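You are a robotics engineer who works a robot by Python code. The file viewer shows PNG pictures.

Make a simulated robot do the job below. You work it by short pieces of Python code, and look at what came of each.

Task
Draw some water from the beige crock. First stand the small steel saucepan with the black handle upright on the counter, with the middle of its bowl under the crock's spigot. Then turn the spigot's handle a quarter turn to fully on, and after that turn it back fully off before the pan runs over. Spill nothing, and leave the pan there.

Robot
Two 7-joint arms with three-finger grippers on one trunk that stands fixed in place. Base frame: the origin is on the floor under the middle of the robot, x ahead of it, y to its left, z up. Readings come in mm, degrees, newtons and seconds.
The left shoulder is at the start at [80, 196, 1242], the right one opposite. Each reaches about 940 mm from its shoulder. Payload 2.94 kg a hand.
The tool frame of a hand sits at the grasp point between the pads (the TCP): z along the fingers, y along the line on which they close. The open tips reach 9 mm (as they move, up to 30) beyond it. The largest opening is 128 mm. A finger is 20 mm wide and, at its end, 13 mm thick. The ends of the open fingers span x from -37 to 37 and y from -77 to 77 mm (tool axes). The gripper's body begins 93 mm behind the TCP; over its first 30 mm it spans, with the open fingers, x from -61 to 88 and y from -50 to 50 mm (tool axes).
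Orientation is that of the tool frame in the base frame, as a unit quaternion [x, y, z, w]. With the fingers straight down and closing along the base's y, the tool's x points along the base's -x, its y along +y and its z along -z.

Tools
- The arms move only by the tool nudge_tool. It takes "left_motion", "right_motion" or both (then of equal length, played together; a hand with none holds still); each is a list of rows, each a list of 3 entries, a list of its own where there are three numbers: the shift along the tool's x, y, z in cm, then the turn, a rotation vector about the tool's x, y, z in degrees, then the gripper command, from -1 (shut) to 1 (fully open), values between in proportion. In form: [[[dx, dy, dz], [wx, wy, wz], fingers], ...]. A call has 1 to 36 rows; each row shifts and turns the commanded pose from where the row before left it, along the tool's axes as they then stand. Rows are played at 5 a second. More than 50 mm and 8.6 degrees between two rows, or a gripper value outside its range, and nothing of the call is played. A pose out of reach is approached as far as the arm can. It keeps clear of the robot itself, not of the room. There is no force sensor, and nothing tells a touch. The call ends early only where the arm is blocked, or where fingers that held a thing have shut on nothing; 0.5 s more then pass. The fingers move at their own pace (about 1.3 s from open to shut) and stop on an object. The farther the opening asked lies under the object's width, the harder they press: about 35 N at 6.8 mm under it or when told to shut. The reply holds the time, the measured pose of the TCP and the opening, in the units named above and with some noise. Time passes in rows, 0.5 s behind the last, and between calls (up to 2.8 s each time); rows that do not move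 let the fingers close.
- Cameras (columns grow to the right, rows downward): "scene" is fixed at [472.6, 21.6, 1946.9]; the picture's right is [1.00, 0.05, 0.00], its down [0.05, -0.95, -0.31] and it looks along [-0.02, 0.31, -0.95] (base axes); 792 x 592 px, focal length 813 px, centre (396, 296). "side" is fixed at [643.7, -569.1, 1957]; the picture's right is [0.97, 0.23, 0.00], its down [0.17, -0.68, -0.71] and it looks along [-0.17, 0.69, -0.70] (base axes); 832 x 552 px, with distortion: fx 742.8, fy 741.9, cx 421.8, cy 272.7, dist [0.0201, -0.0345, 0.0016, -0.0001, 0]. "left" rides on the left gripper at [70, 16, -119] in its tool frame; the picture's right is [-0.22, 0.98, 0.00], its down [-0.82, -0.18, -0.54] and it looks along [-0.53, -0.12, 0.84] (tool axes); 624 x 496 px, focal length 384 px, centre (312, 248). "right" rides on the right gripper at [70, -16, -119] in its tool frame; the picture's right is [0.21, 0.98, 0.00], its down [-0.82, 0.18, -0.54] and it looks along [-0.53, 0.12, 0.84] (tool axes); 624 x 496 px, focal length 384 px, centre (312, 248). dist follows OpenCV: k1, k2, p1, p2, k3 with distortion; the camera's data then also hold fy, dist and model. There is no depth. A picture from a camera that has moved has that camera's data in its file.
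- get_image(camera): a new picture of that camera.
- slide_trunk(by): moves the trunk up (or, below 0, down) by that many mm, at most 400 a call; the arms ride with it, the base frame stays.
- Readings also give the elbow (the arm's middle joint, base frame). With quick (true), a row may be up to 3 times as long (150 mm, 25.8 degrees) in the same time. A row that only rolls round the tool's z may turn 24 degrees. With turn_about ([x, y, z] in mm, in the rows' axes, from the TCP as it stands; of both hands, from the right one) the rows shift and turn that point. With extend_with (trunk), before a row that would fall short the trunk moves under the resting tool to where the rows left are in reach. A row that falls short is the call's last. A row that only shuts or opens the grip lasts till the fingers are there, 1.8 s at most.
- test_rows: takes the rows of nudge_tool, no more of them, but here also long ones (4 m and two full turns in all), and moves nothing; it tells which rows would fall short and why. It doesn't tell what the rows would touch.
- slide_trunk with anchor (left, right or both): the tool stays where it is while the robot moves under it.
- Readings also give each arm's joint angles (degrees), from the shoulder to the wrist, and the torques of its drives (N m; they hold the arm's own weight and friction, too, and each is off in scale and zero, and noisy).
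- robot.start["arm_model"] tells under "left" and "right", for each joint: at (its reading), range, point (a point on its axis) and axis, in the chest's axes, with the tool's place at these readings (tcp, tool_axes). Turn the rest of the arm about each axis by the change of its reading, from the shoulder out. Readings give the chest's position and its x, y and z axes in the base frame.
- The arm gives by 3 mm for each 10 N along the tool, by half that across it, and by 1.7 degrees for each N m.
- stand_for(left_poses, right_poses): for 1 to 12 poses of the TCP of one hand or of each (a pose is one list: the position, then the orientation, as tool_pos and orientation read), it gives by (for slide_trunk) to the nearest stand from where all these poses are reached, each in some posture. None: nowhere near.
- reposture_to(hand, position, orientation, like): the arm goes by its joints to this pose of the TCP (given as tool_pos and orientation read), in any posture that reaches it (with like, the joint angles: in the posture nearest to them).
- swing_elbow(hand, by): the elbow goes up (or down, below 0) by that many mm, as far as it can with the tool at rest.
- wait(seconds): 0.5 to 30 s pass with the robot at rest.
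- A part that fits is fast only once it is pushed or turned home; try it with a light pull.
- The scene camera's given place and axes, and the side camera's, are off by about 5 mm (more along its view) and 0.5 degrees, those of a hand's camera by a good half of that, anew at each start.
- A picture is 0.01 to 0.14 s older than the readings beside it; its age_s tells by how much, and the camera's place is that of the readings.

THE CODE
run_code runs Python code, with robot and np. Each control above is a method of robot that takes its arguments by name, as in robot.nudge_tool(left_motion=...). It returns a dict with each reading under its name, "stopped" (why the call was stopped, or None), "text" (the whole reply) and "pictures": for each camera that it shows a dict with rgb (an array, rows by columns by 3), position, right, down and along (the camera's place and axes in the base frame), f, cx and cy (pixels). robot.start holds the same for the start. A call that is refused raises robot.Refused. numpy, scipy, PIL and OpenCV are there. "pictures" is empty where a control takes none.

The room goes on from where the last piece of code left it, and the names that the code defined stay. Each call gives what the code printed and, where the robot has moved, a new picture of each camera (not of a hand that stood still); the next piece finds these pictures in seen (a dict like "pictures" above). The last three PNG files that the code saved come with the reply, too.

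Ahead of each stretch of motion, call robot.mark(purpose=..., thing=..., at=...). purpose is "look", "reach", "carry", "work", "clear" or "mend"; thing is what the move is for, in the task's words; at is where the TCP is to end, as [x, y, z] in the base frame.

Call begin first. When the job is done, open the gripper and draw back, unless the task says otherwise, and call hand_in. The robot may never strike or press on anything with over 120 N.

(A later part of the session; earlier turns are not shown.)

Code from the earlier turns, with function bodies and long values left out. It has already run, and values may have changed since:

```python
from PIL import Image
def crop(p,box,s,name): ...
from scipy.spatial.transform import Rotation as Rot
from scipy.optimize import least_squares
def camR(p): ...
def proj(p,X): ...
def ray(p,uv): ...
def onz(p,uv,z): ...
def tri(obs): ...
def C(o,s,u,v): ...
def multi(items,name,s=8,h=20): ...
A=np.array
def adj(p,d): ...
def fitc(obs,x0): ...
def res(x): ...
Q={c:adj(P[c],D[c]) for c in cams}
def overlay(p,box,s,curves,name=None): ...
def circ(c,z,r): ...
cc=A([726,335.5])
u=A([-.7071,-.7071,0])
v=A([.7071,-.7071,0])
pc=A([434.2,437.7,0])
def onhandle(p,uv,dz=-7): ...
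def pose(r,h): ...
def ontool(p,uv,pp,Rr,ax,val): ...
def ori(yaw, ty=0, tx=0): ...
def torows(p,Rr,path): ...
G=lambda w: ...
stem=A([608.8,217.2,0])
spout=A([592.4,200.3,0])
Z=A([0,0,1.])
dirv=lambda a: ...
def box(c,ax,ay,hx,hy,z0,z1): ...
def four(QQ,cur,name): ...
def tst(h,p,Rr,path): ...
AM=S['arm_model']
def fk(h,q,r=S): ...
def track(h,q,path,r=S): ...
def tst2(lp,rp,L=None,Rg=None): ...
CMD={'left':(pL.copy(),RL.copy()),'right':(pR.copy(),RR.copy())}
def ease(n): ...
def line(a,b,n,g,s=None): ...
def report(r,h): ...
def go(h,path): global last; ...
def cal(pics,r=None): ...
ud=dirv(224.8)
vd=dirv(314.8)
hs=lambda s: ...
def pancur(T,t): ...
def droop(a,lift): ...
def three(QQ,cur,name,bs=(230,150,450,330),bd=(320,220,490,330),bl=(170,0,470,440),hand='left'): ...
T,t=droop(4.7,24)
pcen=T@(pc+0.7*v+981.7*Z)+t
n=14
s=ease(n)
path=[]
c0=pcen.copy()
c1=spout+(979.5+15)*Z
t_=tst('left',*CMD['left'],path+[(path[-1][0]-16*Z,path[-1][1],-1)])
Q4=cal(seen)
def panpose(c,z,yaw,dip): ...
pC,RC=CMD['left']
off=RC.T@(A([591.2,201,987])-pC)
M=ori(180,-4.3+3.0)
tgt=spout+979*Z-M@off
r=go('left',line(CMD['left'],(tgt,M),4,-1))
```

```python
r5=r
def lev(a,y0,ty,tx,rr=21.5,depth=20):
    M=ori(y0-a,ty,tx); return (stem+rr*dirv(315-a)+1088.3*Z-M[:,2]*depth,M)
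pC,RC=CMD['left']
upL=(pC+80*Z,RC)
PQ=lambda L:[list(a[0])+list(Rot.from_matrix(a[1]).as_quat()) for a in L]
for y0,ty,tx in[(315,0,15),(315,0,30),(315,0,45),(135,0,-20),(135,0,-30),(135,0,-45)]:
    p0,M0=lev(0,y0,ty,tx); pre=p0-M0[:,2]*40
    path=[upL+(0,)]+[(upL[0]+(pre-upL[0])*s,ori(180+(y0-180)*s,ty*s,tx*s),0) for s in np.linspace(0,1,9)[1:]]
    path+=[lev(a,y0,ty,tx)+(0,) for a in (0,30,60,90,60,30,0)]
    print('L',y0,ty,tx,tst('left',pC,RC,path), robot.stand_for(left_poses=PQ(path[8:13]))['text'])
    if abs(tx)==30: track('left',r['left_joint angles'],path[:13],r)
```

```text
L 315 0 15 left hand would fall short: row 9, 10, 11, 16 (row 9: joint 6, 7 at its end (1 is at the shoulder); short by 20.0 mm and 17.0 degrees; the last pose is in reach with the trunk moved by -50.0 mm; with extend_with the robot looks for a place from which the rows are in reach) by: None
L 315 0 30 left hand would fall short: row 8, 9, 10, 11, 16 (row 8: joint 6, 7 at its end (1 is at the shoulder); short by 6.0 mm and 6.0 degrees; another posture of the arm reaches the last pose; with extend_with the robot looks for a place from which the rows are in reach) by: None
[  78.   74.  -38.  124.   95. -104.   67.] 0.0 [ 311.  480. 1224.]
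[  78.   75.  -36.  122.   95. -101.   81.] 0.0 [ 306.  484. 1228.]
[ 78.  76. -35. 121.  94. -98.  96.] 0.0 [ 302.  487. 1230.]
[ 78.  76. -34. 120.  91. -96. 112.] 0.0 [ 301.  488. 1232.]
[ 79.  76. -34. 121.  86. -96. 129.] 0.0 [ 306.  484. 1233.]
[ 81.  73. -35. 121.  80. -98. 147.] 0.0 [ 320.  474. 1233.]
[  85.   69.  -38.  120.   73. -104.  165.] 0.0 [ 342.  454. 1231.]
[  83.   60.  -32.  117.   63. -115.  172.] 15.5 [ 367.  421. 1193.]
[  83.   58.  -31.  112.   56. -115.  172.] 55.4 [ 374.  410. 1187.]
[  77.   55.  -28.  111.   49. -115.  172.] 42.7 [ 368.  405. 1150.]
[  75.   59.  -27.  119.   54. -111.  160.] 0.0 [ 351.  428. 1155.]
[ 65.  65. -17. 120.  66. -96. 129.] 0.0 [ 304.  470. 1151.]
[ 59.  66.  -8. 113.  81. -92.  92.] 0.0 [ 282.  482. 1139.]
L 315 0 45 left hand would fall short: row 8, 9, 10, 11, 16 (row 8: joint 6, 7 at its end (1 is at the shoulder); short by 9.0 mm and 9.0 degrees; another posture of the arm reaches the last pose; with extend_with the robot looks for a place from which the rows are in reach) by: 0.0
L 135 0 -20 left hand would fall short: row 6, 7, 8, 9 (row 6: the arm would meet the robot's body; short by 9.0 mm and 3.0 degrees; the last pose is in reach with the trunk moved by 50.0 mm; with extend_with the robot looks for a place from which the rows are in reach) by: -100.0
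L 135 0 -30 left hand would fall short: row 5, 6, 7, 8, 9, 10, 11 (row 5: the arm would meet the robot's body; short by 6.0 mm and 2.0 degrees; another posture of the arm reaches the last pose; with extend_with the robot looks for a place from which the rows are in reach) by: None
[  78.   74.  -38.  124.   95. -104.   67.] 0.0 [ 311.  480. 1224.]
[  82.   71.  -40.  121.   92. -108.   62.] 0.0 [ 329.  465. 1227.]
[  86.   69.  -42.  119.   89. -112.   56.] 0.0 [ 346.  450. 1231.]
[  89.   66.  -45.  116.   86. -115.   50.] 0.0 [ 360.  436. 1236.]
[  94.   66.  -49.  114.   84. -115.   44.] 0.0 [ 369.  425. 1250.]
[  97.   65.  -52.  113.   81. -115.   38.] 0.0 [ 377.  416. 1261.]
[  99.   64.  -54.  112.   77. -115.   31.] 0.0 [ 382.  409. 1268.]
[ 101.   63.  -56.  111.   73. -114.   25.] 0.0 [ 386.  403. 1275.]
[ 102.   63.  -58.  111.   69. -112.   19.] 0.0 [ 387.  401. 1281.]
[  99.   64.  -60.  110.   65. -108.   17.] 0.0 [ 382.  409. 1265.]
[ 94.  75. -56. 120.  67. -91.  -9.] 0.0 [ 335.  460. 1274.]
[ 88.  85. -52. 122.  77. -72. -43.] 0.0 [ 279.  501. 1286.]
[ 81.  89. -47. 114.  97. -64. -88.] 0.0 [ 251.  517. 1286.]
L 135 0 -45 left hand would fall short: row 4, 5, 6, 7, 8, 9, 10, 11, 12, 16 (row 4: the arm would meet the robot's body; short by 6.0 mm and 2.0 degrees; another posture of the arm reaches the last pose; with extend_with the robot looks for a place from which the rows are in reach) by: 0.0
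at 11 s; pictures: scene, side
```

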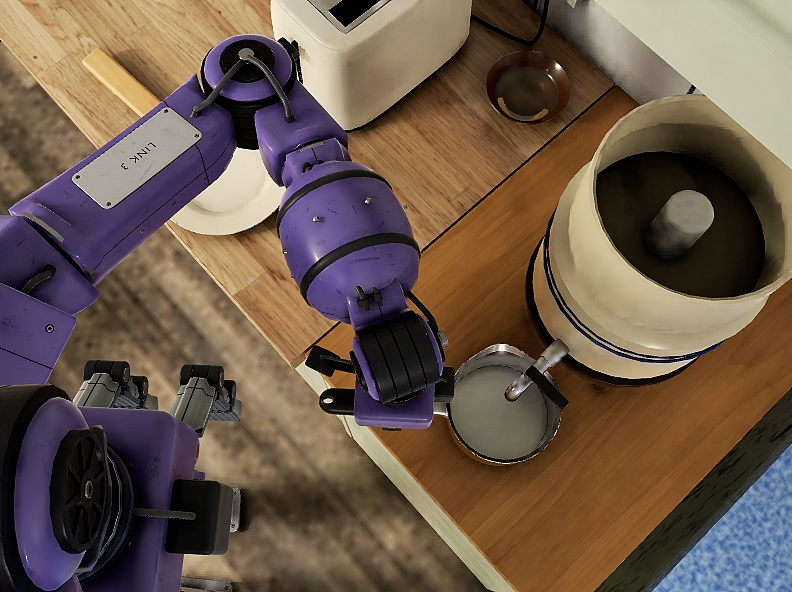

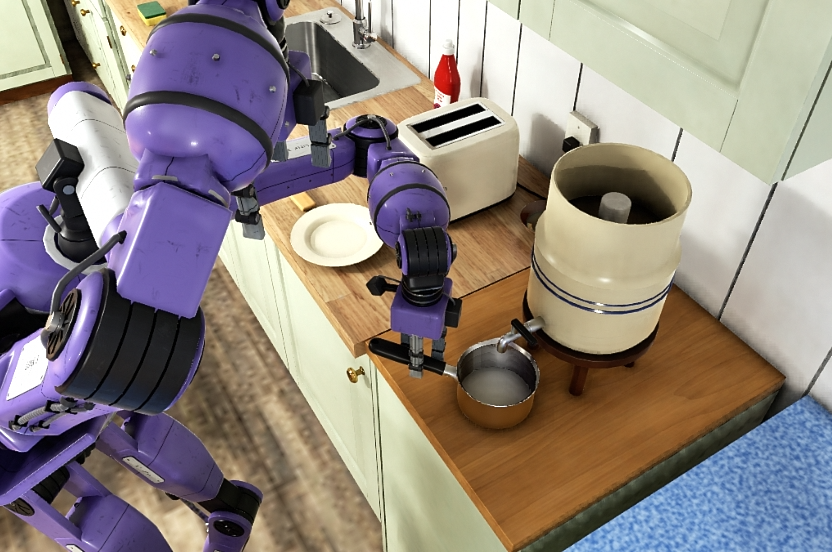

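```python
rg=A(AM['left']['range'])
def ikel(p,Rr,ez,q0,r=r5):
    def f(x):
        a,b,j=fk('left',x,r); return np.r_[a-p,Rot.from_matrix(Rr.T@b).as_rotvec(degrees=True)*3,(j[3][2]-ez)*.3]
    s=least_squares(f,q0); return s.x,np.linalg.norm(s.fun)
def crockd(X):
    X=np.atleast_2d(X); rad=np.linalg.norm(X[:,:2]-cc,axis=1)
    zs=np.arange(1020,1301,4.); rs=np.interp(zs,[1020,1035,1040,1185,1215,1300],[117,117,110,113,99,99])
    return np.min(np.hypot(np.maximum(rad[:,None]-rs,0),X[:,2:3]-zs),axis=1)
def grid(x,y,z): return A([[a,b,c] for a in np.linspace(*x,6) for b in np.linspace(*y,6) for c in np.linspace(*z,5)])
HB=np.vstack([grid((-44,44),(-42,50),(-165,-93)),grid((-61,-44),(-18,18),(-160,-100)),grid((50,90),(-4,36),(-145,-100)),grid((-37,37),(0,50),(-93,-30)),grid((-10,10),(-50,0),(-93,-30))])
def clear(q,r=r5):
    p,M,j=fk('left',q,r)
    return np.round([crockd(p+HB@M.T).min(),crockd(j[5])[0]-70,crockd(j[5]+(j[4]-j[5])*.6)[0]-80])
for y0,ty,tx in[(315,0,8),(315,0,15),(315,-4,12),(135,-10,-15)]:
    print(y0,ty,tx); q=A([93,60,-50,100,75,-110,180 if y0==315 else 10.])
    for ez in(1250,1300,1350,1400,1450,1500,1530):
        q,e=ikel(*lev(0,y0,ty,tx),ez,q); print(ez,np.round(q),round(e,1),np.round(fk('left',q,r5)[2][3]),clear(q))
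# lower front edge of the wall cabinet
n1=np.cross(ray(Q['scene'],(648,55)),ray(Q['scene'],(792,165))); n2=np.cross(ray(Q['side'],(520,24)),ray(Q['side'],(770,183)))
print(np.linalg.solve(A([n1,n2,v]),[n1@Q['scene']['position'],n2@Q['side']['position'],v@stem]))
```

```text
315 0 8
1250 [  95.   63.  -49.   95.   81. -107.  185.] 0.0 [ 378.  414. 1250.] [12. 44. 35.]
1300 [105.  68. -65.  96.  89. -98. 186.] 0.0 [ 370.  421. 1300.] [12. 44. 41.]
1350 [118.  71. -84.  96.  96. -88. 186.] 0.0 [ 361.  416. 1350.] [12. 44. 52.]
1400 [ 131.   70. -104.   96.  104.  -79.  184.] 0.0 [ 353.  401. 1400.] [12. 44. 66.]
1450 [ 145.   66. -124.   95.  113.  -69.  180.] 0.0 [ 345.  372. 1450.] [12. 44. 84.]
1500 [ 156.   57. -144.   95.  127.  -57.  173.] 0.0 [ 337.  321. 1500.] [ 12.  44. 106.]
1530 [ 162.   48. -159.   95.  144.  -49.  162.] 0.0 [ 331.  265. 1530.] [ 12.  44. 124.]
315 0 15
1250 [  95.   63.  -50.  100.   76. -108.  189.] 0.0 [ 379.  413. 1250.] [20. 71. 51.]
1300 [105.  68. -66. 101.  83. -99. 191.] 0.0 [ 371.  419. 1300.] [20. 71. 55.]
1350 [118.  70. -84. 101.  89. -89. 191.] 0.0 [ 362.  415. 1350.] [20. 71. 65.]
1400 [ 131.   70. -103.  101.   96.  -80.  191.] 0.0 [ 354.  400. 1400.] [20. 71. 78.]
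1450 [ 145.   66. -122.  101.  104.  -69.  189.] 0.0 [ 345.  372. 1450.] [20. 71. 95.]
1500 [ 156.   58. -141.  100.  115.  -57.  184.] 0.0 [ 335.  324. 1500.] [ 20.  71. 117.]
1530 [ 162.   50. -154.  100.  127.  -48.  177.] 0.0 [ 328.  276. 1530.] [ 20.  71. 134.]
315 -4 12
1250 [  93.   66.  -48.  101.   79. -103.  187.] 0.0 [ 367.  428. 1250.] [16. 58. 53.]
1300 [104.  71. -64. 102.  85. -94. 189.] 0.0 [ 358.  434. 1300.] [16. 58. 58.]
1350 [117.  73. -83. 102.  91. -85. 189.] 0.0 [ 350.  429. 1350.] [16. 58. 67.]
1400 [ 132.   73. -103.  102.   98.  -75.  188.] 0.0 [ 341.  414. 1400.] [16. 58. 80.]
1450 [ 145.   69. -123.  101.  106.  -65.  186.] 0.0 [ 333.  387. 1450.] [16. 58. 96.]
1500 [ 157.   61. -143.  101.  118.  -53.  180.] 0.0 [ 325.  340. 1500.] [ 16.  58. 116.]
1530 [ 163.   53. -155.  101.  130.  -45.  173.] 0.0 [ 320.  294. 1530.] [ 16.  58. 131.]
135 -10 -15
1250 [  98.   57.  -53.   92.   75. -117.    8.] 0.0 [ 403.  378. 1250.] [20. 77. 36.]
1300 [ 108.   61.  -69.   93.   83. -108.   10.] 0.0 [ 396.  384. 1300.] [20. 77. 40.]
1350 [119.  63. -86.  93.  91. -98.  10.] 0.0 [ 389.  379. 1350.] [20. 77. 49.]
1400 [ 131.   63. -104.   93.   99.  -88.    9.] 0.0 [ 380.  362. 1400.] [20. 77. 64.]
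1450 [ 144.   59. -123.   92.  109.  -78.    7.] 0.0 [ 370.  331. 1450.] [20. 77. 85.]
1500 [ 155.   49. -144.   92.  123.  -65.   -0.] 0.0 [ 357.  274. 1500.] [ 20.  77. 112.]
1530 [ 162.   36. -163.   92.  145.  -53.  -13.] 0.0 [ 344.  194. 1530.] [ 20.  77. 142.]
[ 690.11  298.51 1471.44]
at 11 s; pictures: none, as the robot has not moved
```

```python
Q5=cal({c:seen[c] for c in('scene','side')}); p5,R5=pose(r5,'left')
X,e=tri([(Q5['scene'],A([319,360.5])),(Q5['side'],A([376,286.]))]); print(R5.T@(X-p5),e)
def tbox(x,y,z,p,M,col):
    o=[]
    for zz in z: o.append((A([p+M@A([a,b,zz]) for a,b in[(x[0],y[0]),(x[1],y[0]),(x[1],y[1]),(x[0],y[1]),(x[0],y[0])]]),col))
    return o
cur=tbox((60,104),(0,38),(-152,-110),p5,R5,'lime')+tbox((-44,44),(-42,50),(-160,-97),p5,R5,'yellow')+pancur(*panpose((592.4,200.3),980.5,182,0))[:1]+[(A([spout+1036*Z,spout+980*Z]),'cyan')]
a=overlay(Q5['scene'],(290,290,590,480),5,cur);b=overlay(Q5['side'],(350,220,570,440),5,cur)
im=Image.new('RGB',(1500,2050));im.paste(a,(0,0));im.paste(b,(0,950));im.save('d.png')
HB=np.vstack([grid((-44,44),(-42,50),(-165,-93)),grid((-61,-44),(-18,18),(-160,-100)),grid((60,104),(0,38),(-152,-110)),grid((-37,37),(0,50),(-93,-30)),grid((-10,10),(-50,0),(-93,-30))])
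for ty,tx in[(-10,-15),(-14,-15),(-14,-20),(-18,-15),(-18,-20),(-14,-25)]:
    q=A([119,63,-86,93,91,-98,10.]); print(ty,tx)
    for a in(0,30,50,70,92):
        q,e=ikel(*lev(a,135,ty,tx,depth=16),1360,q); print('  ',a,np.round(q),clear(q))
```

```text
[  82.51   19.15 -130.18] [[1.2, -0.2], [-0.8, -0.0]]
-10 -15
   0 [122.  64. -90.  93.  93. -96.  10.] [19. 75. 51.]
   30 [121.  70. -88. 104.  88. -89. -14.] [21. 90. 75.]
   50 [120.  74. -87. 110.  87. -84. -32.] [28. 92. 90.]
   70 [119.  79. -87. 113.  87. -77. -53.] [ 14.  87. 104.]
   92 [118.  84. -87. 114.  92. -70. -79.] [  8.  73. 115.]
-14 -15
   0 [122.  61. -91.  89.  94. -99.   9.] [20. 78. 47.]
   30 [121.  67. -88. 102.  87. -93. -13.] [24. 99. 73.]
   50 [120.  72. -87. 110.  84. -87. -29.] [ 32. 104.  90.]
   70 [119.  78. -87. 115.  84. -80. -49.] [ 23. 101. 106.]
   92 [118.  84. -87. 117.  87. -71. -74.] [ 19.  89. 121.]
-14 -20
   0 [ 122.   60.  -91.   93.   90. -100.   13.] [25. 97. 57.]
   30 [121.  68. -89. 107.  82. -92.  -8.] [ 28. 115.  84.]
   50 [120.  74. -87. 114.  80. -85. -25.] [ 35. 116. 102.]
   70 [119.  81. -87. 119.  80. -76. -46.] [ 30. 110. 119.]
   92 [118.  87. -88. 120.  85. -66. -73.] [ 19.  93. 135.]
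-18 -15
   0 [ 123.   58.  -93.   86.   95. -102.    9.] [20. 83. 44.]
   30 [122.  64. -89. 101.  87. -96. -12.] [ 26. 109.  72.]
   50 [121.  70. -88. 109.  82. -91. -27.] [ 35. 116.  90.]
   70 [119.  76. -87. 116.  80. -83. -46.] [ 33. 115. 108.]
   92 [118.  83. -87. 119.  82. -73. -70.] [ 29. 104. 126.]
-18 -20
   0 [ 123.   58.  -93.   89.   91. -102.   13.] [ 25. 100.  54.]
   30 [121.  65. -89. 105.  82. -96.  -7.] [ 31. 123.  83.]
   50 [120.  72. -88. 114.  78. -89. -23.] [ 38. 128. 101.]
   70 [119.  79. -88. 120.  76. -79. -42.] [ 40. 123. 120.]
   92 [118.  87. -88. 122.  79. -67. -68.] [ 29. 109. 139.]
-14 -25
   0 [ 123.   60.  -92.   96.   86. -101.   17.] [ 30. 115.  67.]
   30 [121.  68. -89. 111.  77. -92.  -4.] [ 33. 130.  95.]
   50 [120.  76. -88. 118.  74. -83. -21.] [ 38. 129. 114.]
   70 [119.  83. -88. 122.  75. -72. -42.] [ 38. 120. 133.]
   92 [118.  90. -90. 122.  83. -59. -71.] [ 20.  99. 149.]
at 11 s; pictures: none, as the robot has not moved
```

View /workdir/runs/start0/d.png

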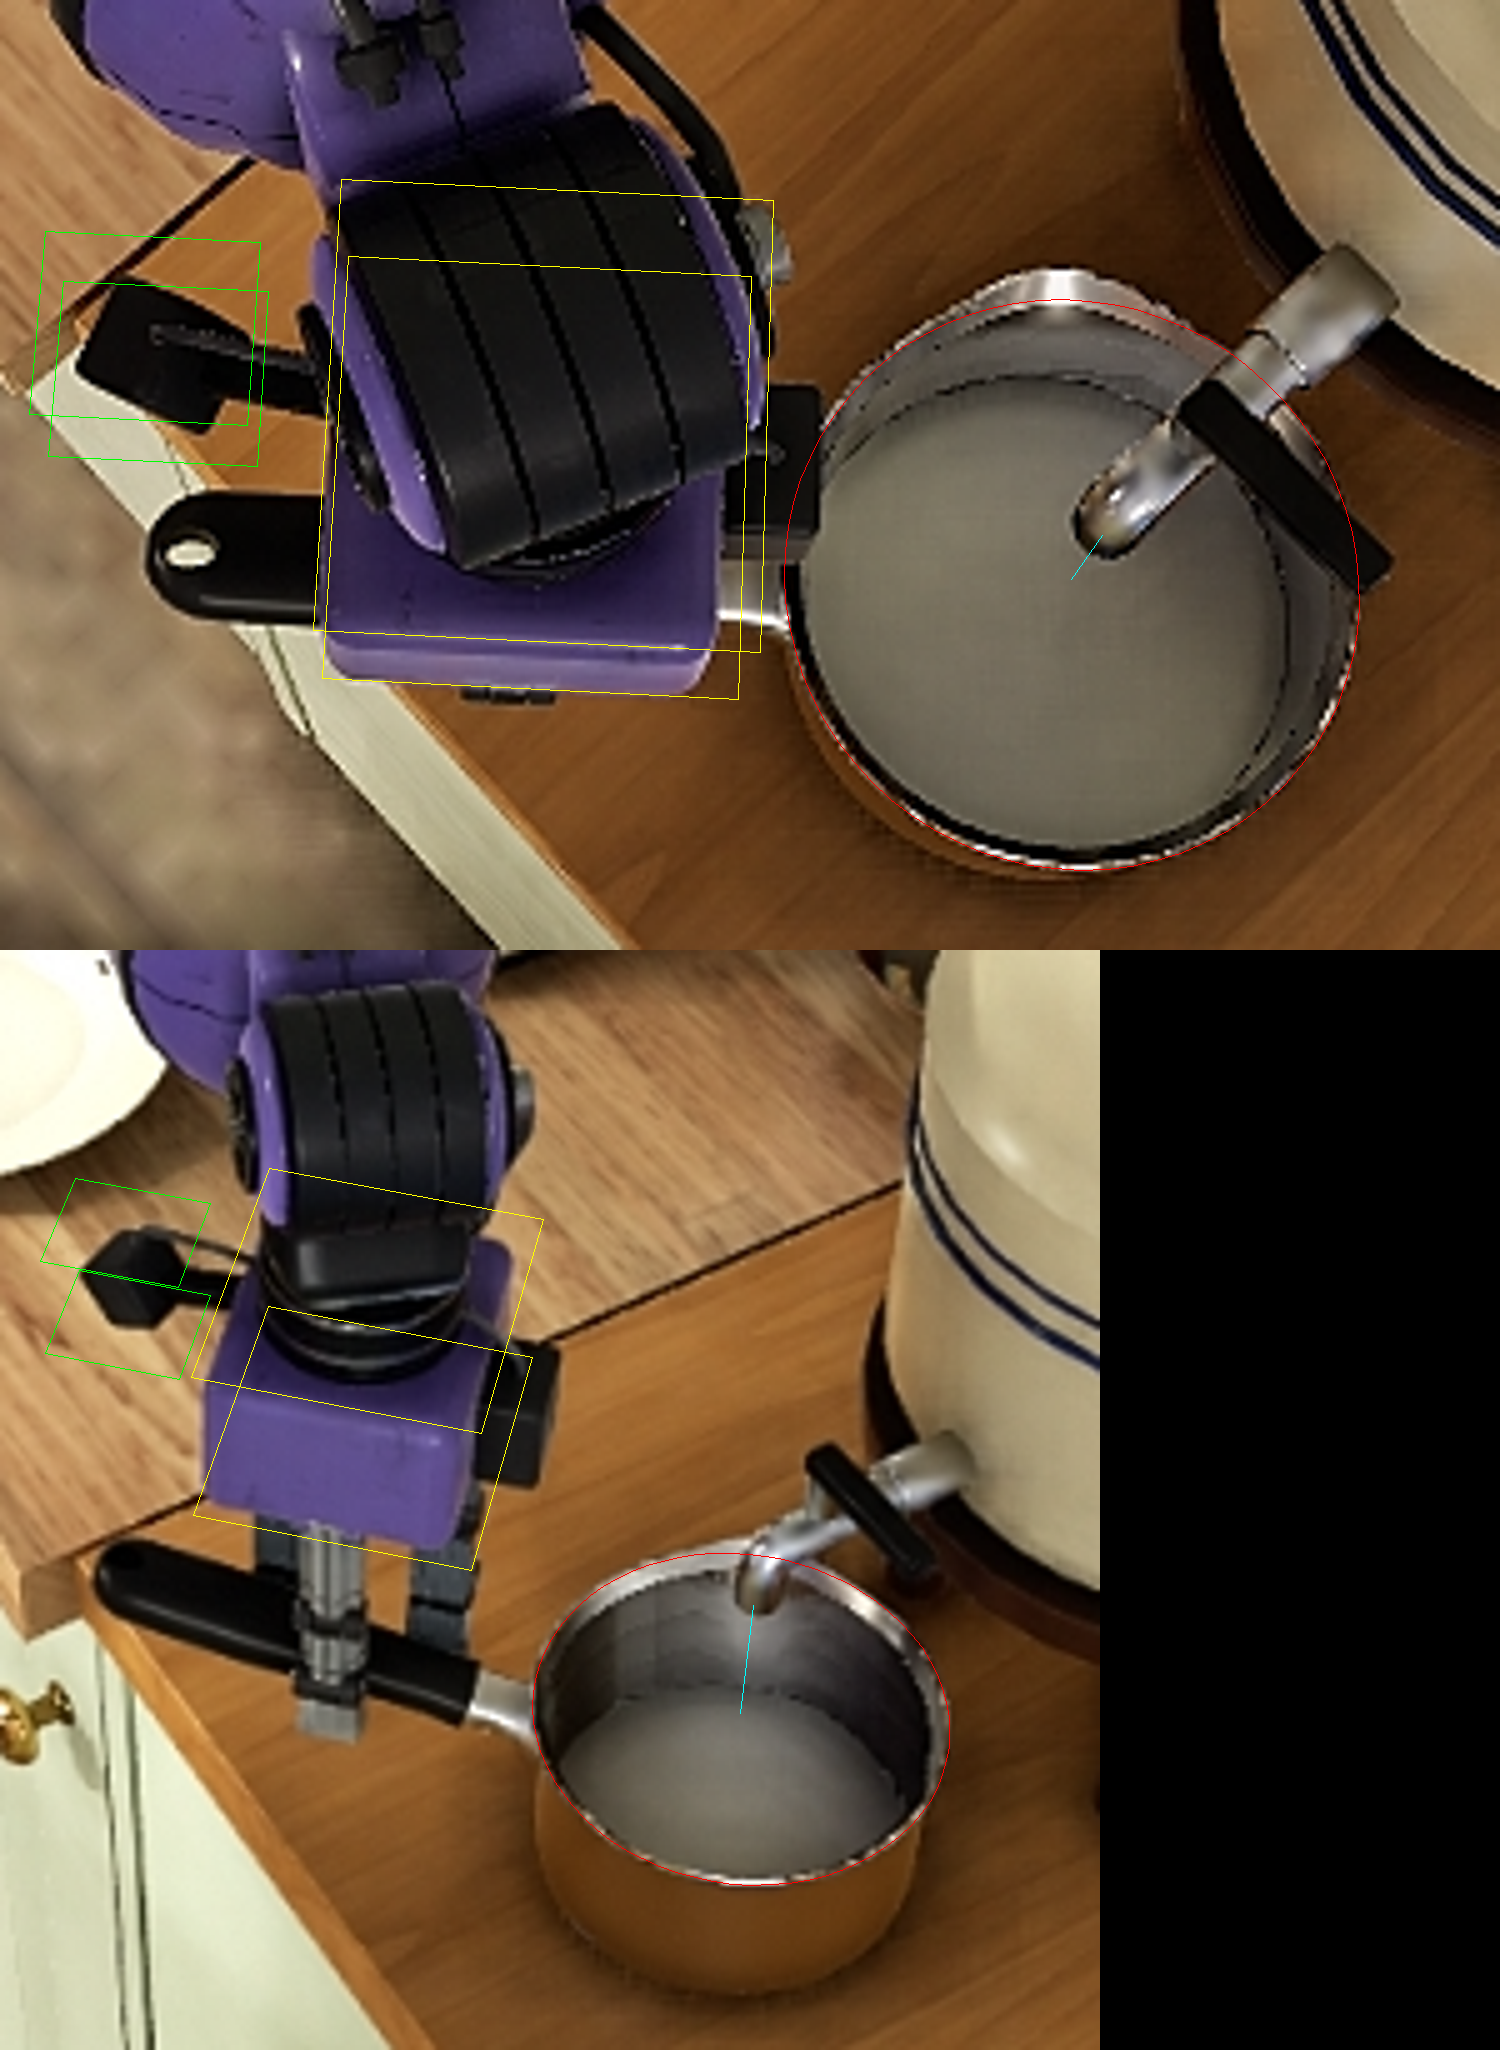

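```python
TY,TX=-15,-14
pC,RC=CMD['left']
top=A([478,194,1135.]); Mt=ori(178,0,0)
n=7; s=ease(n)
path=[(pC,RC,G(50))]+[(A([pC[0]+(top[0]-pC[0])*k**3,pC[1],pC[2]+(top[2]-pC[2])*k]),ori(180-2*k**3,-1.3*(1-k)),G(50)) for k in s]
t_=tst('left',pC,RC,path); print(t_)
if 'fall short' not in t_:
    robot.mark(purpose='clear',thing="the saucepan's black handle",at=top.tolist())
    r=go('left',path)
    p0,M0=lev(0,135,TY,TX,depth=17); preL=p0-M0[:,2]*52
    qpre,e=ikel(preL,M0,1385,A([122,61,-91,89,94,-99,9.]),r); print(qpre,e,preL)
    qa=A(r['left_joint angles'])
    tips=grid((-37,37),(-38,38),(28,29))
    for k in np.linspace(0,1,11):
        q=qa+(qpre-qa)*k; p,M,j=fk('left',q,r); print(np.round(p),round((p+tips@M.T)[:,2].min()),np.round(j[3]),np.round(j[5]),clear(q))
```

```text
every row is in reach
t 13.4 stop None left [ 479.8  193.8 1134.2] err [ 1.8   0.38 -0.8 ] [ 0.11 -0.    0.17] w 49.9 
 q [91.6, 76.9, -43.2, 119.0, 101.9, -105.6, 63.8] tau [20.12, 8.46, 9.29, -1.92, -0.2, -0.05, -0.06] elbow [317.9, 470.4, 1278.0] chest [43.0, 0.2, 1248.9]
[ 127.61   58.27  -91.55   85.04   98.36 -103.26    7.77] 4.063135771933984e-13 [ 625.23  177.97 1152.97]
[ 480.  193. 1135.] 1106 [ 321.  474. 1277.] [ 481.  193. 1373.] [115. 130. 126.]
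[ 495.  186. 1132.] 1102 [ 333.  463. 1283.] [ 500.  182. 1370.] [103. 119. 111.]
[ 509.  180. 1130.] 1098 [ 345.  451. 1290.] [ 518.  172. 1367.] [ 93. 111.  97.]
[ 523.  174. 1128.] 1095 [ 356.  438. 1298.] [ 535.  160. 1365.] [ 85. 104.  86.]
[ 537.  170. 1126.] 1092 [ 366.  425. 1308.] [ 551.  149. 1363.] [ 79. 100.  77.]
[ 551.  167. 1126.] 1090 [ 375.  412. 1318.] [ 566.  138. 1362.] [74. 98. 70.]
[ 566.  166. 1127.] 1090 [ 382.  398. 1330.] [ 581.  127. 1362.] [69. 98. 66.]
[ 580.  166. 1130.] 1090 [ 389.  385. 1343.] [ 594.  118. 1363.] [64. 99. 64.]
[ 595.  168. 1135.] 1093 [ 394.  370. 1356.] [ 607.  109. 1365.] [ 57. 102.  64.]
[ 610.  172. 1142.] 1099 [ 397.  356. 1370.] [ 618.  101. 1369.] [ 46. 105.  67.]
[ 625.  178. 1153.] 1107 [ 399.  342. 1385.] [ 629.   95. 1376.] [ 36. 109.  72.]
at 13 s; pictures: scene, left, side
```

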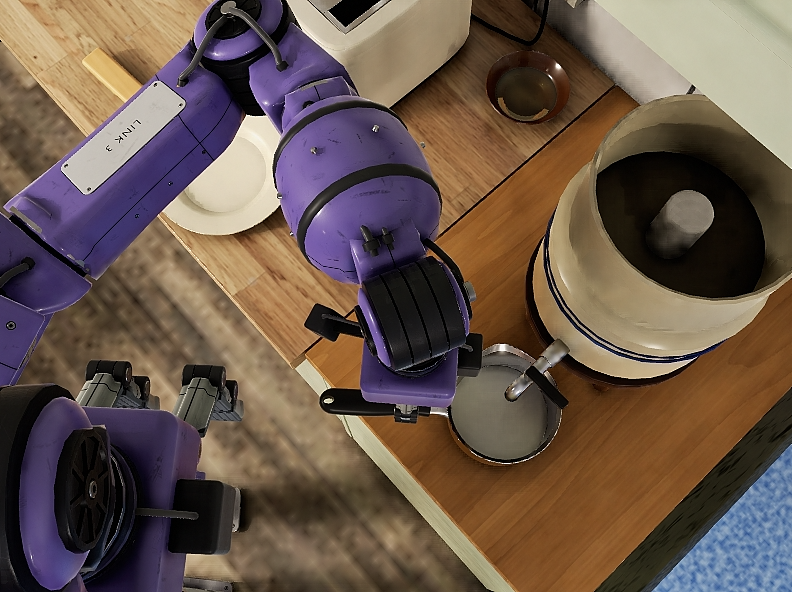

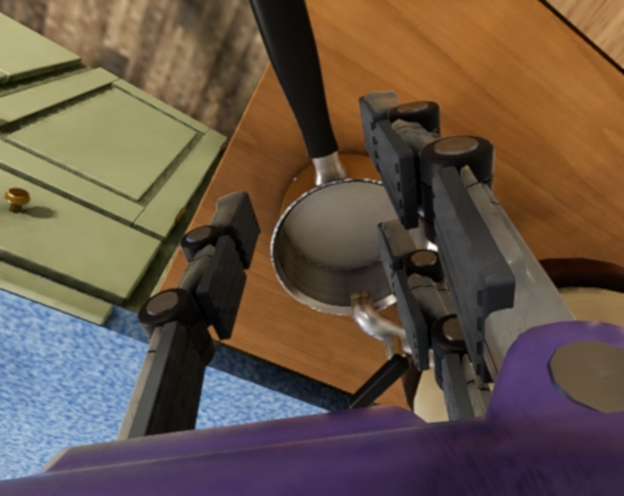

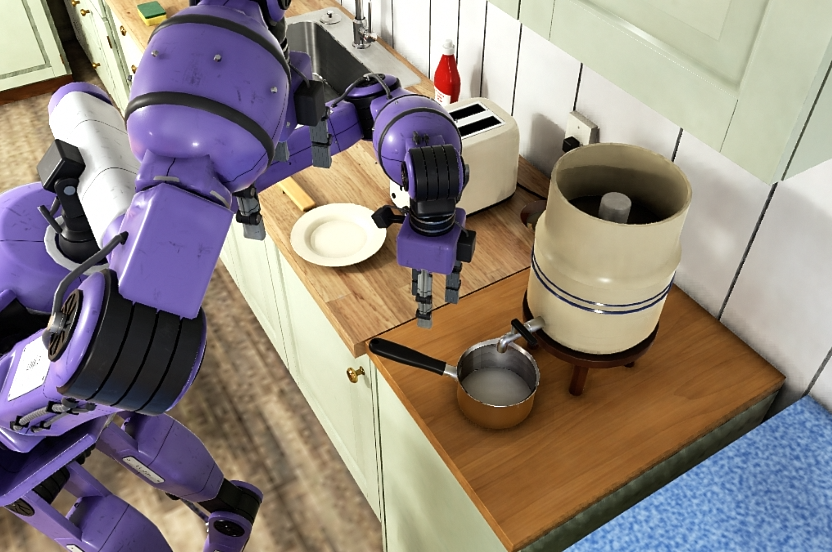

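```python
r6=r; Q6=cal(seen)
def spig(a=0,st=None):
    st=stem if st is None else st
    d=dirv(315-a); n=dirv(225-a)
    return box(st+21.5*d,d,n,27,5.5,1084,1092.5)+[(circ(st,1070,4.5),'cyan'),(circ(spout,1037,6.5),'lime'),(A([spout+1061*Z,spout+1061*Z-85*u]),'lime')]
overlay(Q6['left'],(255,160,455,420),5,spig()+pancur(*panpose((592.4,200.3),980.5,182,0))[:1],'e.png')
LV=np.vstack([[stem+v*a+u*b+Z*1092.5 for a in np.linspace(-5.5,48.5,12) for b in(-5.5,0,5.5)],[spout-u*a+Z*1069 for a in np.linspace(-6,80,15)]])
def fing(w): return np.vstack([grid((17,37),(w/2,w/2+13),(0,29)),grid((-37,-17),(w/2,w/2+13),(0,29)),grid((-10,10),(-w/2-13,-w/2),(0,29))])
from scipy.spatial.distance import cdist
for h,back in[(52,0),(70,0),(70,15),(65,25)]:
    preL=p0-M0[:,2]*h+A([-back,0,0])
    qpre,e=ikel(preL,M0,1400,A([122,61,-91,89,94,-99,9.]),r); print(h,back,np.round(qpre),preL)
    o=[]
    for k in np.linspace(0,1,21):
        p,M,j=fk('left',qa+(qpre-qa)*k,r); o.append(round(cdist(p+fing(50)@M.T,LV).min()))
    print(o)
track('left',qpre,[lev(a,135,TY,TX,depth=17)+(0,) for a in(0,15,30,45,60,75,93,75,60,45,30,15,-3)],r);
```

```text
52 0 [ 131.   58.  -97.   85.  101. -100.    7.] [ 625.23  177.97 1152.97]
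[82, 73, 65, 57, 49, 42, 35, 30, 26, 26, 26, 23, 18, 13, 9, 8, 11, 15, 20, 27, 36]
70 0 [ 131.   57.  -94.   84.  101. -103.    7.] [ 625.55  171.7  1169.84]
[82, 73, 65, 58, 50, 44, 38, 34, 32, 29, 26, 23, 21, 19, 19, 21, 25, 30, 36, 43, 52]
70 15 [ 131.   59.  -93.   88.  101. -104.   10.] [ 610.55  171.7  1169.84]
[82, 74, 67, 60, 54, 48, 42, 38, 36, 33, 31, 29, 26, 25, 24, 25, 28, 31, 36, 42, 49]
65 25 [ 131.   60.  -93.   90.  101. -103.   11.] [ 600.46  173.44 1165.15]
[82, 75, 68, 61, 55, 49, 44, 40, 37, 36, 34, 31, 29, 27, 26, 25, 26, 29, 33, 37, 43]
[125.  60. -95.  88.  97. -97.   8.] 0.0 [ 397.  355. 1371.]
[125.  63. -95.  95.  93. -94.  -2.] 0.0 [ 388.  369. 1374.]
[125.  66. -94. 101.  90. -91. -13.] 0.0 [ 376.  386. 1377.]
[125.  70. -94. 107.  87. -87. -25.] 0.0 [ 362.  406. 1377.]
[125.  74. -93. 112.  85. -82. -38.] 0.0 [ 344.  426. 1376.]
[124.  78. -92. 115.  85. -77. -53.] 0.0 [ 324.  447. 1374.]
[122.  84. -91. 117.  87. -71. -74.] 0.0 [ 300.  468. 1370.]
[124.  78. -92. 115.  85. -77. -53.] 0.0 [ 324.  447. 1374.]
[125.  74. -93. 112.  86. -82. -38.] 0.0 [ 344.  426. 1377.]
[125.  70. -94. 107.  87. -87. -25.] 0.0 [ 361.  405. 1378.]
[126.  66. -95. 101.  90. -91. -13.] 0.0 [ 376.  386. 1378.]
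[126.  63. -95.  95.  93. -94.  -2.] 0.0 [ 388.  369. 1376.]
[125.  60. -96.  87.  98. -98.  10.] 0.0 [ 399.  352. 1371.]
at 13 s; pictures: e.png
```

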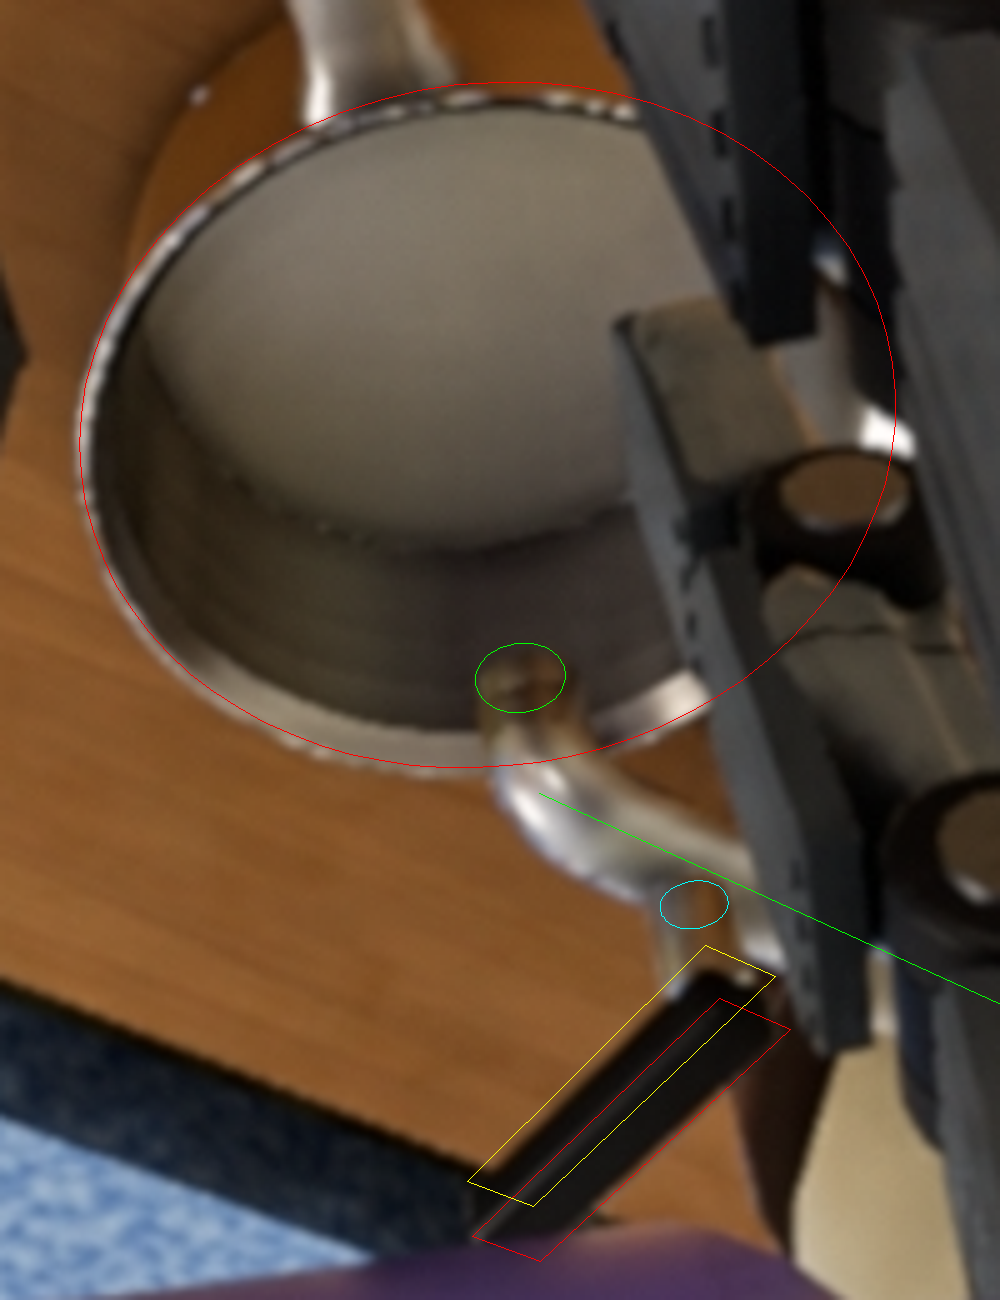

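```python
preL=p0-M0[:,2]*70+A([-15,0,0])
qpre,e=ikel(preL,M0,1400,A([122,61,-91,89,94,-99,9.]),r)
robot.mark(purpose='reach',thing="the spigot's handle",at=p0.tolist())
try:
    r=robot.reposture_to(hand='left',position=preL.tolist(),orientation=Rot.from_matrix(M0).as_quat().tolist(),like=qpre.tolist())
    CMD['left']=(preL,M0); report(r,'left'); print(r['text'][:200])
    print(tst('left',*CMD['left'],[lev(a,135,TY,TX,depth=17)+(0,) for a in list(np.linspace(0,94,13))+list(np.linspace(94,-4,13))]))
except robot.Refused as e: print('refused',e)
```

```text
refused it found no way there; nothing moved
at 13 s; pictures: scene, side
```

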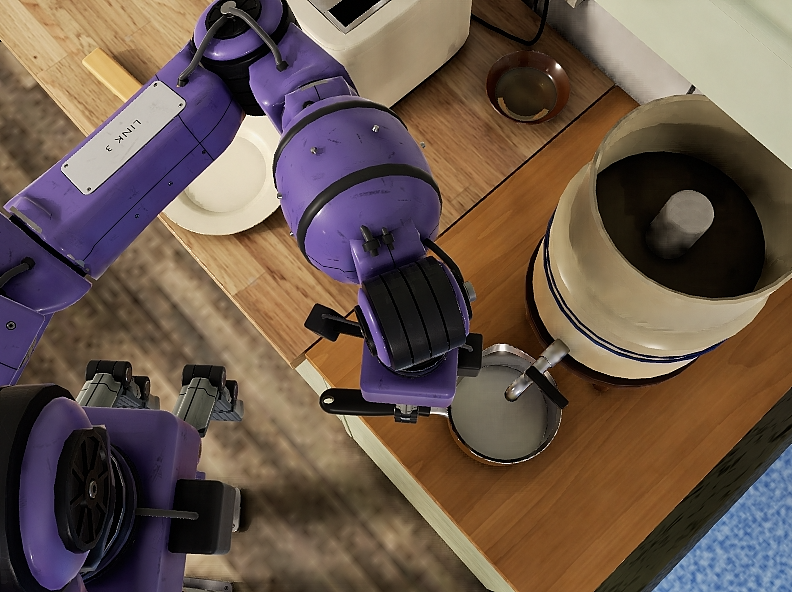

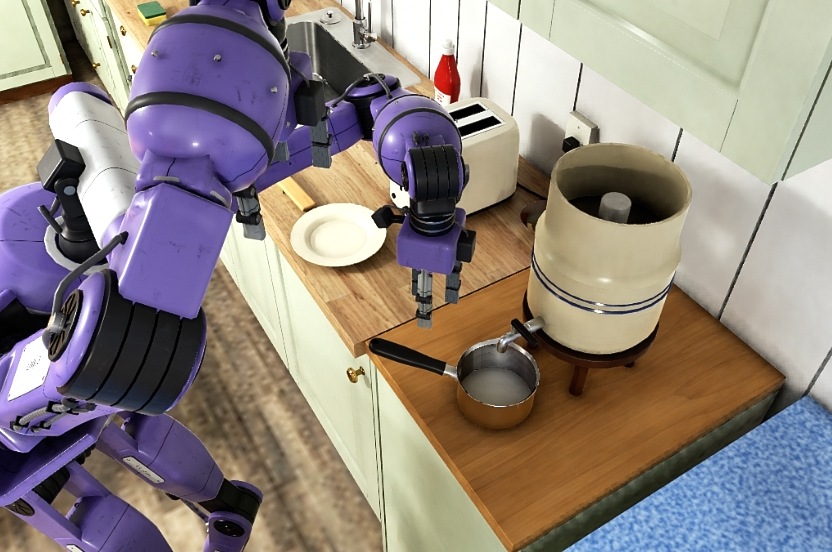

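```python
def qpath(*qs,n=6):
    o=[];qq=[]
    for a,b in zip(qs[:-1],qs[1:]):
        for k in np.linspace(0,1,n+1)[1:]:
            q=A(a)+(A(b)-A(a))*k; o.append(fk('left',q,r6)[:2]+(0,))
    return o
qb=qa.copy(); qb[5]=-80
qc=qpre.copy(); qc[5]=-80
pth=qpath(qa,qb,qc,qpre,n=5)
print(tst('left',*CMD['left'],pth)); track('left',qa,pth,r6)
pth=line(CMD['left'],(p0-M0[:,2]*45,M0),8,0,np.arange(1,9)/8)+[lev(a,135,TY,TX,depth=17)+(0,) for a in(0,15,30,60,93,60,30,15,0)]
print(tst('left',*CMD['left'],pth)); track('left',qa,pth,r6)
for L in ([(preL,M0)],[(p0,M0)],[lev(a,135,TY,TX,depth=17) for a in(0,30,60,93)]): print(robot.stand_for(left_poses=PQ(L))['text'])
```

```text
left hand would fall short: row 9, 10, 11, 12, 13, 14, 15 (row 9: the arm would meet the robot's body; short by 16.0 mm and 5.0 degrees; no clear posture reaches the last pose from here; it does with the tool turned by [22.0, -19.0, -8.0] degrees about the base axes; with extend_with the robot looks for a place from which the rows are in reach)
[  91.   76.  -42.  119.  102. -101.   64.] 0.0 [ 322.  473. 1272.]
[ 90.  76. -40. 119. 101. -97.  64.] 0.0 [ 324.  472. 1267.]
[ 89.  75. -39. 119. 101. -93.  64.] 0.0 [ 326.  471. 1262.]
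[ 88.  74. -37. 119. 100. -89.  65.] 0.0 [ 327.  470. 1257.]
[ 87.  73. -36. 119.  99. -85.  65.] 0.0 [ 329.  468. 1251.]
[ 90.  68. -39. 112.  97. -89.  54.] 0.0 [ 357.  441. 1246.]
[ 94.  63. -43. 106.  93. -92.  44.] 0.0 [ 380.  414. 1247.]
[ 98.  59. -47. 100.  90. -96.  33.] 0.0 [ 398.  388. 1255.]
[103.  56. -51.  93.  86. -99.  21.] 0.0 [ 412.  365. 1269.]
[ 107.   53.  -55.   87.   81. -102.   10.] 0.0 [ 421.  344. 1288.]
[ 108.   54.  -57.   87.   82. -106.   10.] 0.0 [ 420.  345. 1293.]
[ 109.   54.  -58.   87.   82. -109.   10.] 0.0 [ 419.  346. 1297.]
[ 110.   55.  -59.   87.   83. -113.   10.] 0.0 [ 418.  347. 1301.]
[ 113.   56.  -64.   87.   86. -115.   11.] 0.0 [ 414.  350. 1317.]
[ 118.   58.  -73.   87.   91. -115.   11.] 0.0 [ 408.  351. 1342.]
left hand would fall short: row 3, 4, 5, 6, 7, 8, 9, 10, 11, 12, 13, 14, 15, 16, 17 (row 3: the arm would meet the robot's body; short by 8.0 mm and 3.0 degrees; the last pose is in reach with the trunk moved by 50.0 mm; with extend_with the robot looks for a place from which the rows are in reach)
[  94.   74.  -45.  115.  100. -109.   58.] 0.0 [ 337.  460. 1275.]
[  96.   71.  -47.  111.   98. -112.   52.] 0.0 [ 353.  444. 1274.]
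[  98.   67.  -49.  107.   95. -114.   45.] 0.0 [ 368.  428. 1274.]
[ 102.   66.  -54.  102.   94. -115.   38.] 0.0 [ 379.  414. 1284.]
[ 105.   64.  -59.   98.   92. -115.   31.] 0.0 [ 388.  399. 1295.]
[ 109.   61.  -63.   94.   91. -115.   23.] 0.0 [ 397.  384. 1305.]
[ 111.   59.  -67.   90.   89. -115.   16.] 0.0 [ 405.  368. 1313.]
[ 113.   57.  -69.   85.   86. -115.    8.] 0.0 [ 413.  352. 1318.]
[ 109.   58.  -70.   88.   84. -111.    9.] 0.0 [ 408.  367. 1299.]
[ 109.   61.  -70.   95.   82. -108.   -2.] 0.0 [ 399.  381. 1302.]
[ 108.   64.  -70.  101.   81. -104.  -14.] 0.0 [ 388.  398. 1304.]
[106.  72. -68. 112.  79. -95. -40.] 0.0 [ 356.  437. 1308.]
[101.  81. -65. 117.  83. -81. -75.] 0.0 [ 309.  478. 1312.]
[106.  72. -68. 112.  79. -95. -40.] 0.0 [ 355.  437. 1309.]
[ 108.   64.  -70.  101.   81. -104.  -14.] 0.0 [ 388.  398. 1305.]
[ 109.   61.  -71.   95.   83. -108.   -2.] 0.0 [ 399.  381. 1303.]
[ 109.   59.  -71.   88.   85. -111.    9.] 0.0 [ 408.  367. 1301.]
by: None
by: None
by: None
at 13 s; pictures: scene, side
```

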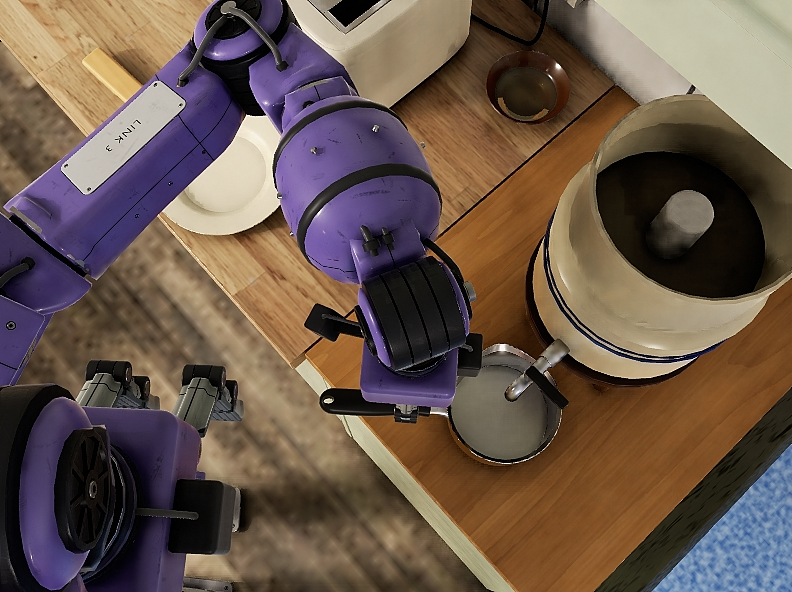

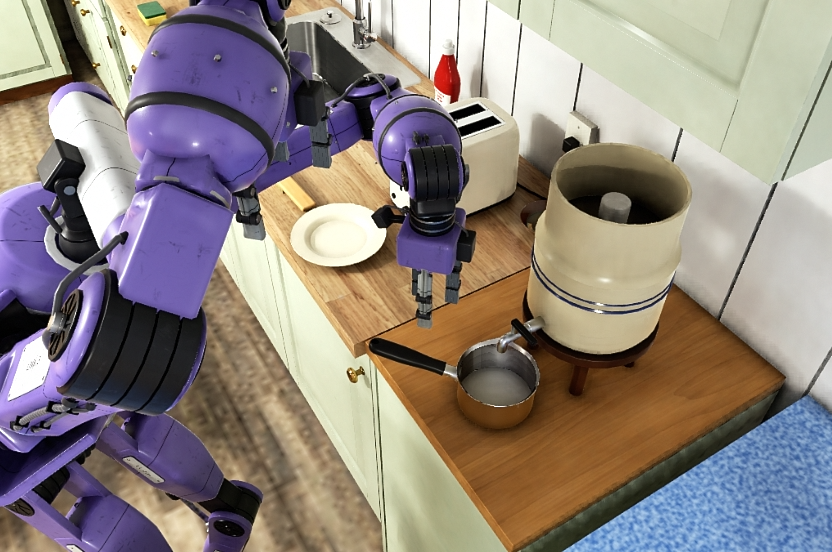

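```python
def camgap(q):
    p,M,j=fk('left',q,r6); c=p+M@A([80,19,-130.]); d=j[4]-j[5]; d/=np.linalg.norm(d); w=c-j[5]; return round(np.linalg.norm(w-d*max(0,w@d)))
for q in([56.8,133.4,-11.6,107,134.4,-100.7,21],qa,[98,59,-47,100,90,-96,33],[103,56,-51,93,86,-99,21],[96,71,-47,111,98,-112,52],[98,67,-49,107,95,-114,45],qpre): print(np.round(q),camgap(A(q,float)))
for ez in(1460,1490,1510):
  for h,back in[(70,15),(80,30),(70,50)]:
    pp=p0-M0[:,2]*h+A([-back,0,0])
    qq,e=ikel(pp,M0,ez,A([140,55,-115,89,110,-85,5.]),r6); print(ez,h,back,np.round(qq),np.round(pp),camgap(qq),np.round(fk('left',qq,r6)[2][3]))
    o=[]
    for k in np.linspace(0,1,15):
        q=qa+(qq-qa)*k;p,M,j=fk('left',q,r6); o.append((round(cdist(p+fing(50)@M.T,LV).min()),camgap(q)))
    print('   ',o, np.round(fk('left',(qa+qq)/2,r6)[0]))
```

```text
[  57.  133.  -12.  107.  134. -101.   21.] 92
[  92.   77.  -43.  119.  102. -106.   64.] 110
[ 98  59 -47 100  90 -96  33] 103
[103  56 -51  93  86 -99  21] 95
[  96   71  -47  111   98 -112   52] 92
[  98   67  -49  107   95 -114   45] 82
[ 131.   59.  -93.   88.  101. -104.   10.] 86
1460 70 15 [ 145.   56. -116.   87.  112.  -91.    6.] [ 611.  172. 1170.] 107 [ 373.  314. 1460.]
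    [(82, 110), (70, 108), (60, 106), (51, 104), (45, 103), (42, 102), (41, 101), (42, 100), (41, 100), (40, 100), (36, 101), (27, 102), (25, 103), (34, 105), (49, 107)] [ 532.  140. 1120.]
1460 80 30 [ 145.   58. -113.   90.  112.  -94.    8.] [ 596.  168. 1179.] 103 [ 368.  324. 1460.]
    [(82, 110), (72, 108), (62, 106), (54, 104), (49, 102), (45, 101), (45, 100), (45, 99), (47, 98), (48, 98), (43, 98), (38, 99), (38, 100), (45, 101), (57, 103)] [ 528.  143. 1129.]
1460 70 50 [ 145.   60. -112.   96.  111.  -93.   11.] [ 576.  172. 1170.] 104 [ 361.  337. 1460.]
    [(82, 110), (73, 108), (65, 106), (58, 105), (52, 103), (49, 102), (48, 101), (47, 100), (48, 100), (48, 100), (49, 100), (44, 101), (40, 101), (42, 102), (50, 104)] [ 518.  145. 1129.]
1490 70 15 [ 152.   52. -128.   87.  120.  -84.    2.] [ 611.  172. 1170.] 116 [ 361.  289. 1490.]
    [(82, 110), (70, 108), (61, 107), (56, 106), (55, 105), (56, 104), (59, 104), (59, 105), (56, 105), (51, 106), (45, 108), (39, 109), (25, 111), (30, 114), (49, 116)] [ 522.  122. 1109.]
1490 80 30 [ 152.   55. -124.   90.  118.  -87.    5.] [ 596.  168. 1179.] 113 [ 356.  302. 1490.]
    [(82, 110), (71, 108), (62, 107), (57, 106), (55, 104), (55, 104), (57, 103), (58, 103), (57, 104), (54, 104), (52, 105), (45, 107), (38, 108), (42, 110), (57, 113)] [ 520.  127. 1120.]
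1490 70 50 [ 152.   57. -124.   95.  117.  -86.    8.] [ 576.  172. 1170.] 113 [ 350.  316. 1490.]
    [(82, 110), (73, 109), (64, 107), (60, 106), (58, 105), (58, 105), (59, 104), (59, 105), (58, 105), (56, 106), (52, 107), (51, 108), (43, 109), (40, 111), (50, 113)] [ 511.  130. 1120.]
1510 70 15 [ 157.   49. -137.   87.  126.  -79.   -1.] [ 611.  172. 1170.] 122 [ 352.  265. 1510.]
    [(82, 110), (70, 109), (63, 108), (63, 107), (68, 106), (73, 106), (77, 107), (78, 108), (73, 109), (66, 110), (52, 112), (41, 115), (31, 117), (26, 120), (49, 122)] [ 512.  108. 1099.]
1510 80 30 [ 157.   51. -133.   90.  123.  -82.    2.] [ 596.  168. 1179.] 119 [ 347.  281. 1510.]
    [(82, 110), (71, 109), (64, 107), (62, 106), (64, 106), (68, 106), (71, 106), (72, 106), (70, 107), (64, 108), (57, 110), (53, 112), (40, 114), (39, 116), (57, 119)] [ 511.  114. 1111.]
1510 70 50 [ 157.   54. -132.   95.  121.  -82.    6.] [ 576.  172. 1170.] 119 [ 341.  296. 1510.]
    [(82, 110), (72, 109), (65, 108), (64, 107), (66, 107), (69, 107), (72, 107), (73, 107), (71, 108), (66, 109), (59, 111), (52, 113), (47, 115), (39, 117), (50, 119)] [ 504.  118. 1113.]
at 13 s; pictures: none, as the robot has not moved
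```

```python
import io,contextlib
def trackq(q,path):
    o=[]
    for w in path:
        with contextlib.redirect_stdout(io.StringIO()): q=track('left',q,[w],r6)
        o.append(q)
    return o
preL=p0-M0[:,2]*42
def approach(n=10,g=0):
    a=CMD['left']; o=line(a,(preL,M0),n,g)
    return [(p+Z*14*np.sin(np.pi*k**1.6),M,g) for (p,M,g),k in zip(o,ease(n))]
ap=approach()
print([round(cdist(p+fing(50)@M.T,LV).min()) for p,M,g in ap])
turn=[lev(a,135,TY,TX,depth=17)+(0,) for a in(0,15,30,45,60,75,93,75,60,45,30,15,-3)]
for by in(120,150,180,200):
    q,e=ikel(*CMD['left'],1278+by,qa,r6); qs=trackq(q,ap+turn+[(preL,M0,0)])
    print(by,np.round(q),np.round(fk('left',q,r6)[2][3]),[camgap(x) for x in qs],np.round(qs[9]),np.round(qs[16]))
```

```text
[77, 65, 49, 36, 32, 33, 32, 29, 27, 28]
120 [132.  85. -95. 120. 111. -84.  58.] [ 284.  468. 1398.] [126, 122, 118, 112, 106, 100, 96, 94, 94, 94, 100, 107, 115, 124, 132, 136, 136, 136, 132, 124, 115, 107, 99, 94] [131.  58. -98.  86. 101. -99.   7.] [125.  83. -95. 117.  87. -70. -74.]
150 [ 144.   84. -110.  120.  113.  -78.   56.] [ 276.  458. 1428.] [129, 127, 123, 119, 114, 109, 106, 105, 104, 104, 110, 116, 122, 129, 134, 136, 136, 136, 134, 129, 123, 116, 109, 105] [ 138.   57. -110.   86.  107.  -93.    6.] [ 135.   83. -107.  117.   89.  -65.  -74.]
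180 [ 155.   82. -124.  120.  116.  -73.   53.] [ 268.  443. 1458.] [132, 130, 127, 124, 120, 116, 114, 113, 113, 113, 117, 123, 128, 133, 135, 136, 136, 136, 135, 133, 128, 123, 117, 113] [ 144.   55. -120.   85.  113.  -87.    4.] [ 143.   81. -118.  117.   92.  -60.  -74.]
200 [ 161.   79. -132.  120.  119.  -69.   51.] [ 263.  431. 1478.] [133, 132, 130, 127, 123, 120, 118, 117, 117, 117, 121, 126, 131, 134, 136, 136, 136, 136, 136, 134, 131, 126, 121, 117] [ 147.   53. -125.   85.  116.  -84.    2.] [ 147.   80. -124.  117.   93.  -57.  -74.]
at 13 s; pictures: none, as the robot has not moved
```

```python
robot.mark(purpose='reach',thing="the spigot's handle",at=p0.tolist())
r=robot.swing_elbow(hand='left',by=165); report(r,'left')
ap=approach(9,G(36))
t_=tst('left',*CMD['left'],ap+turn+[(preL,M0,0)]); print(t_)
if 'fall short' not in t_: r=go('left',ap)
```

```text
t 14.1 stop None left [ 479.5  193.8 1134.7] err [ 1.5   0.38 -0.3 ] [ 0.23 -0.    0.17] w 49.9 
 q [93.7, 78.0, -46.2, 119.1, 102.5, -104.0, 63.5] tau [19.88, 7.93, 9.14, -2.85, -0.04, -0.04, -0.07] elbow [317.1, 474.3, 1287.4] chest [42.5, -0.0, 1249.1]
left hand would fall short: row 4, 5, 6, 7, 8, 9, 10, 11, 12, 13, 14, 15, 16, 17, 18, 19, 20, 21, 22, 23 (row 4: the arm would meet the robot's body; short by 20.0 mm and 6.0 degrees; no clear posture reaches the last pose from here; it does with the tool turned by [30.0, 1.0, 0.0] degrees about the base axes; with extend_with the robot looks for a place from which the rows are in reach)
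at 14 s; pictures: scene, side
```

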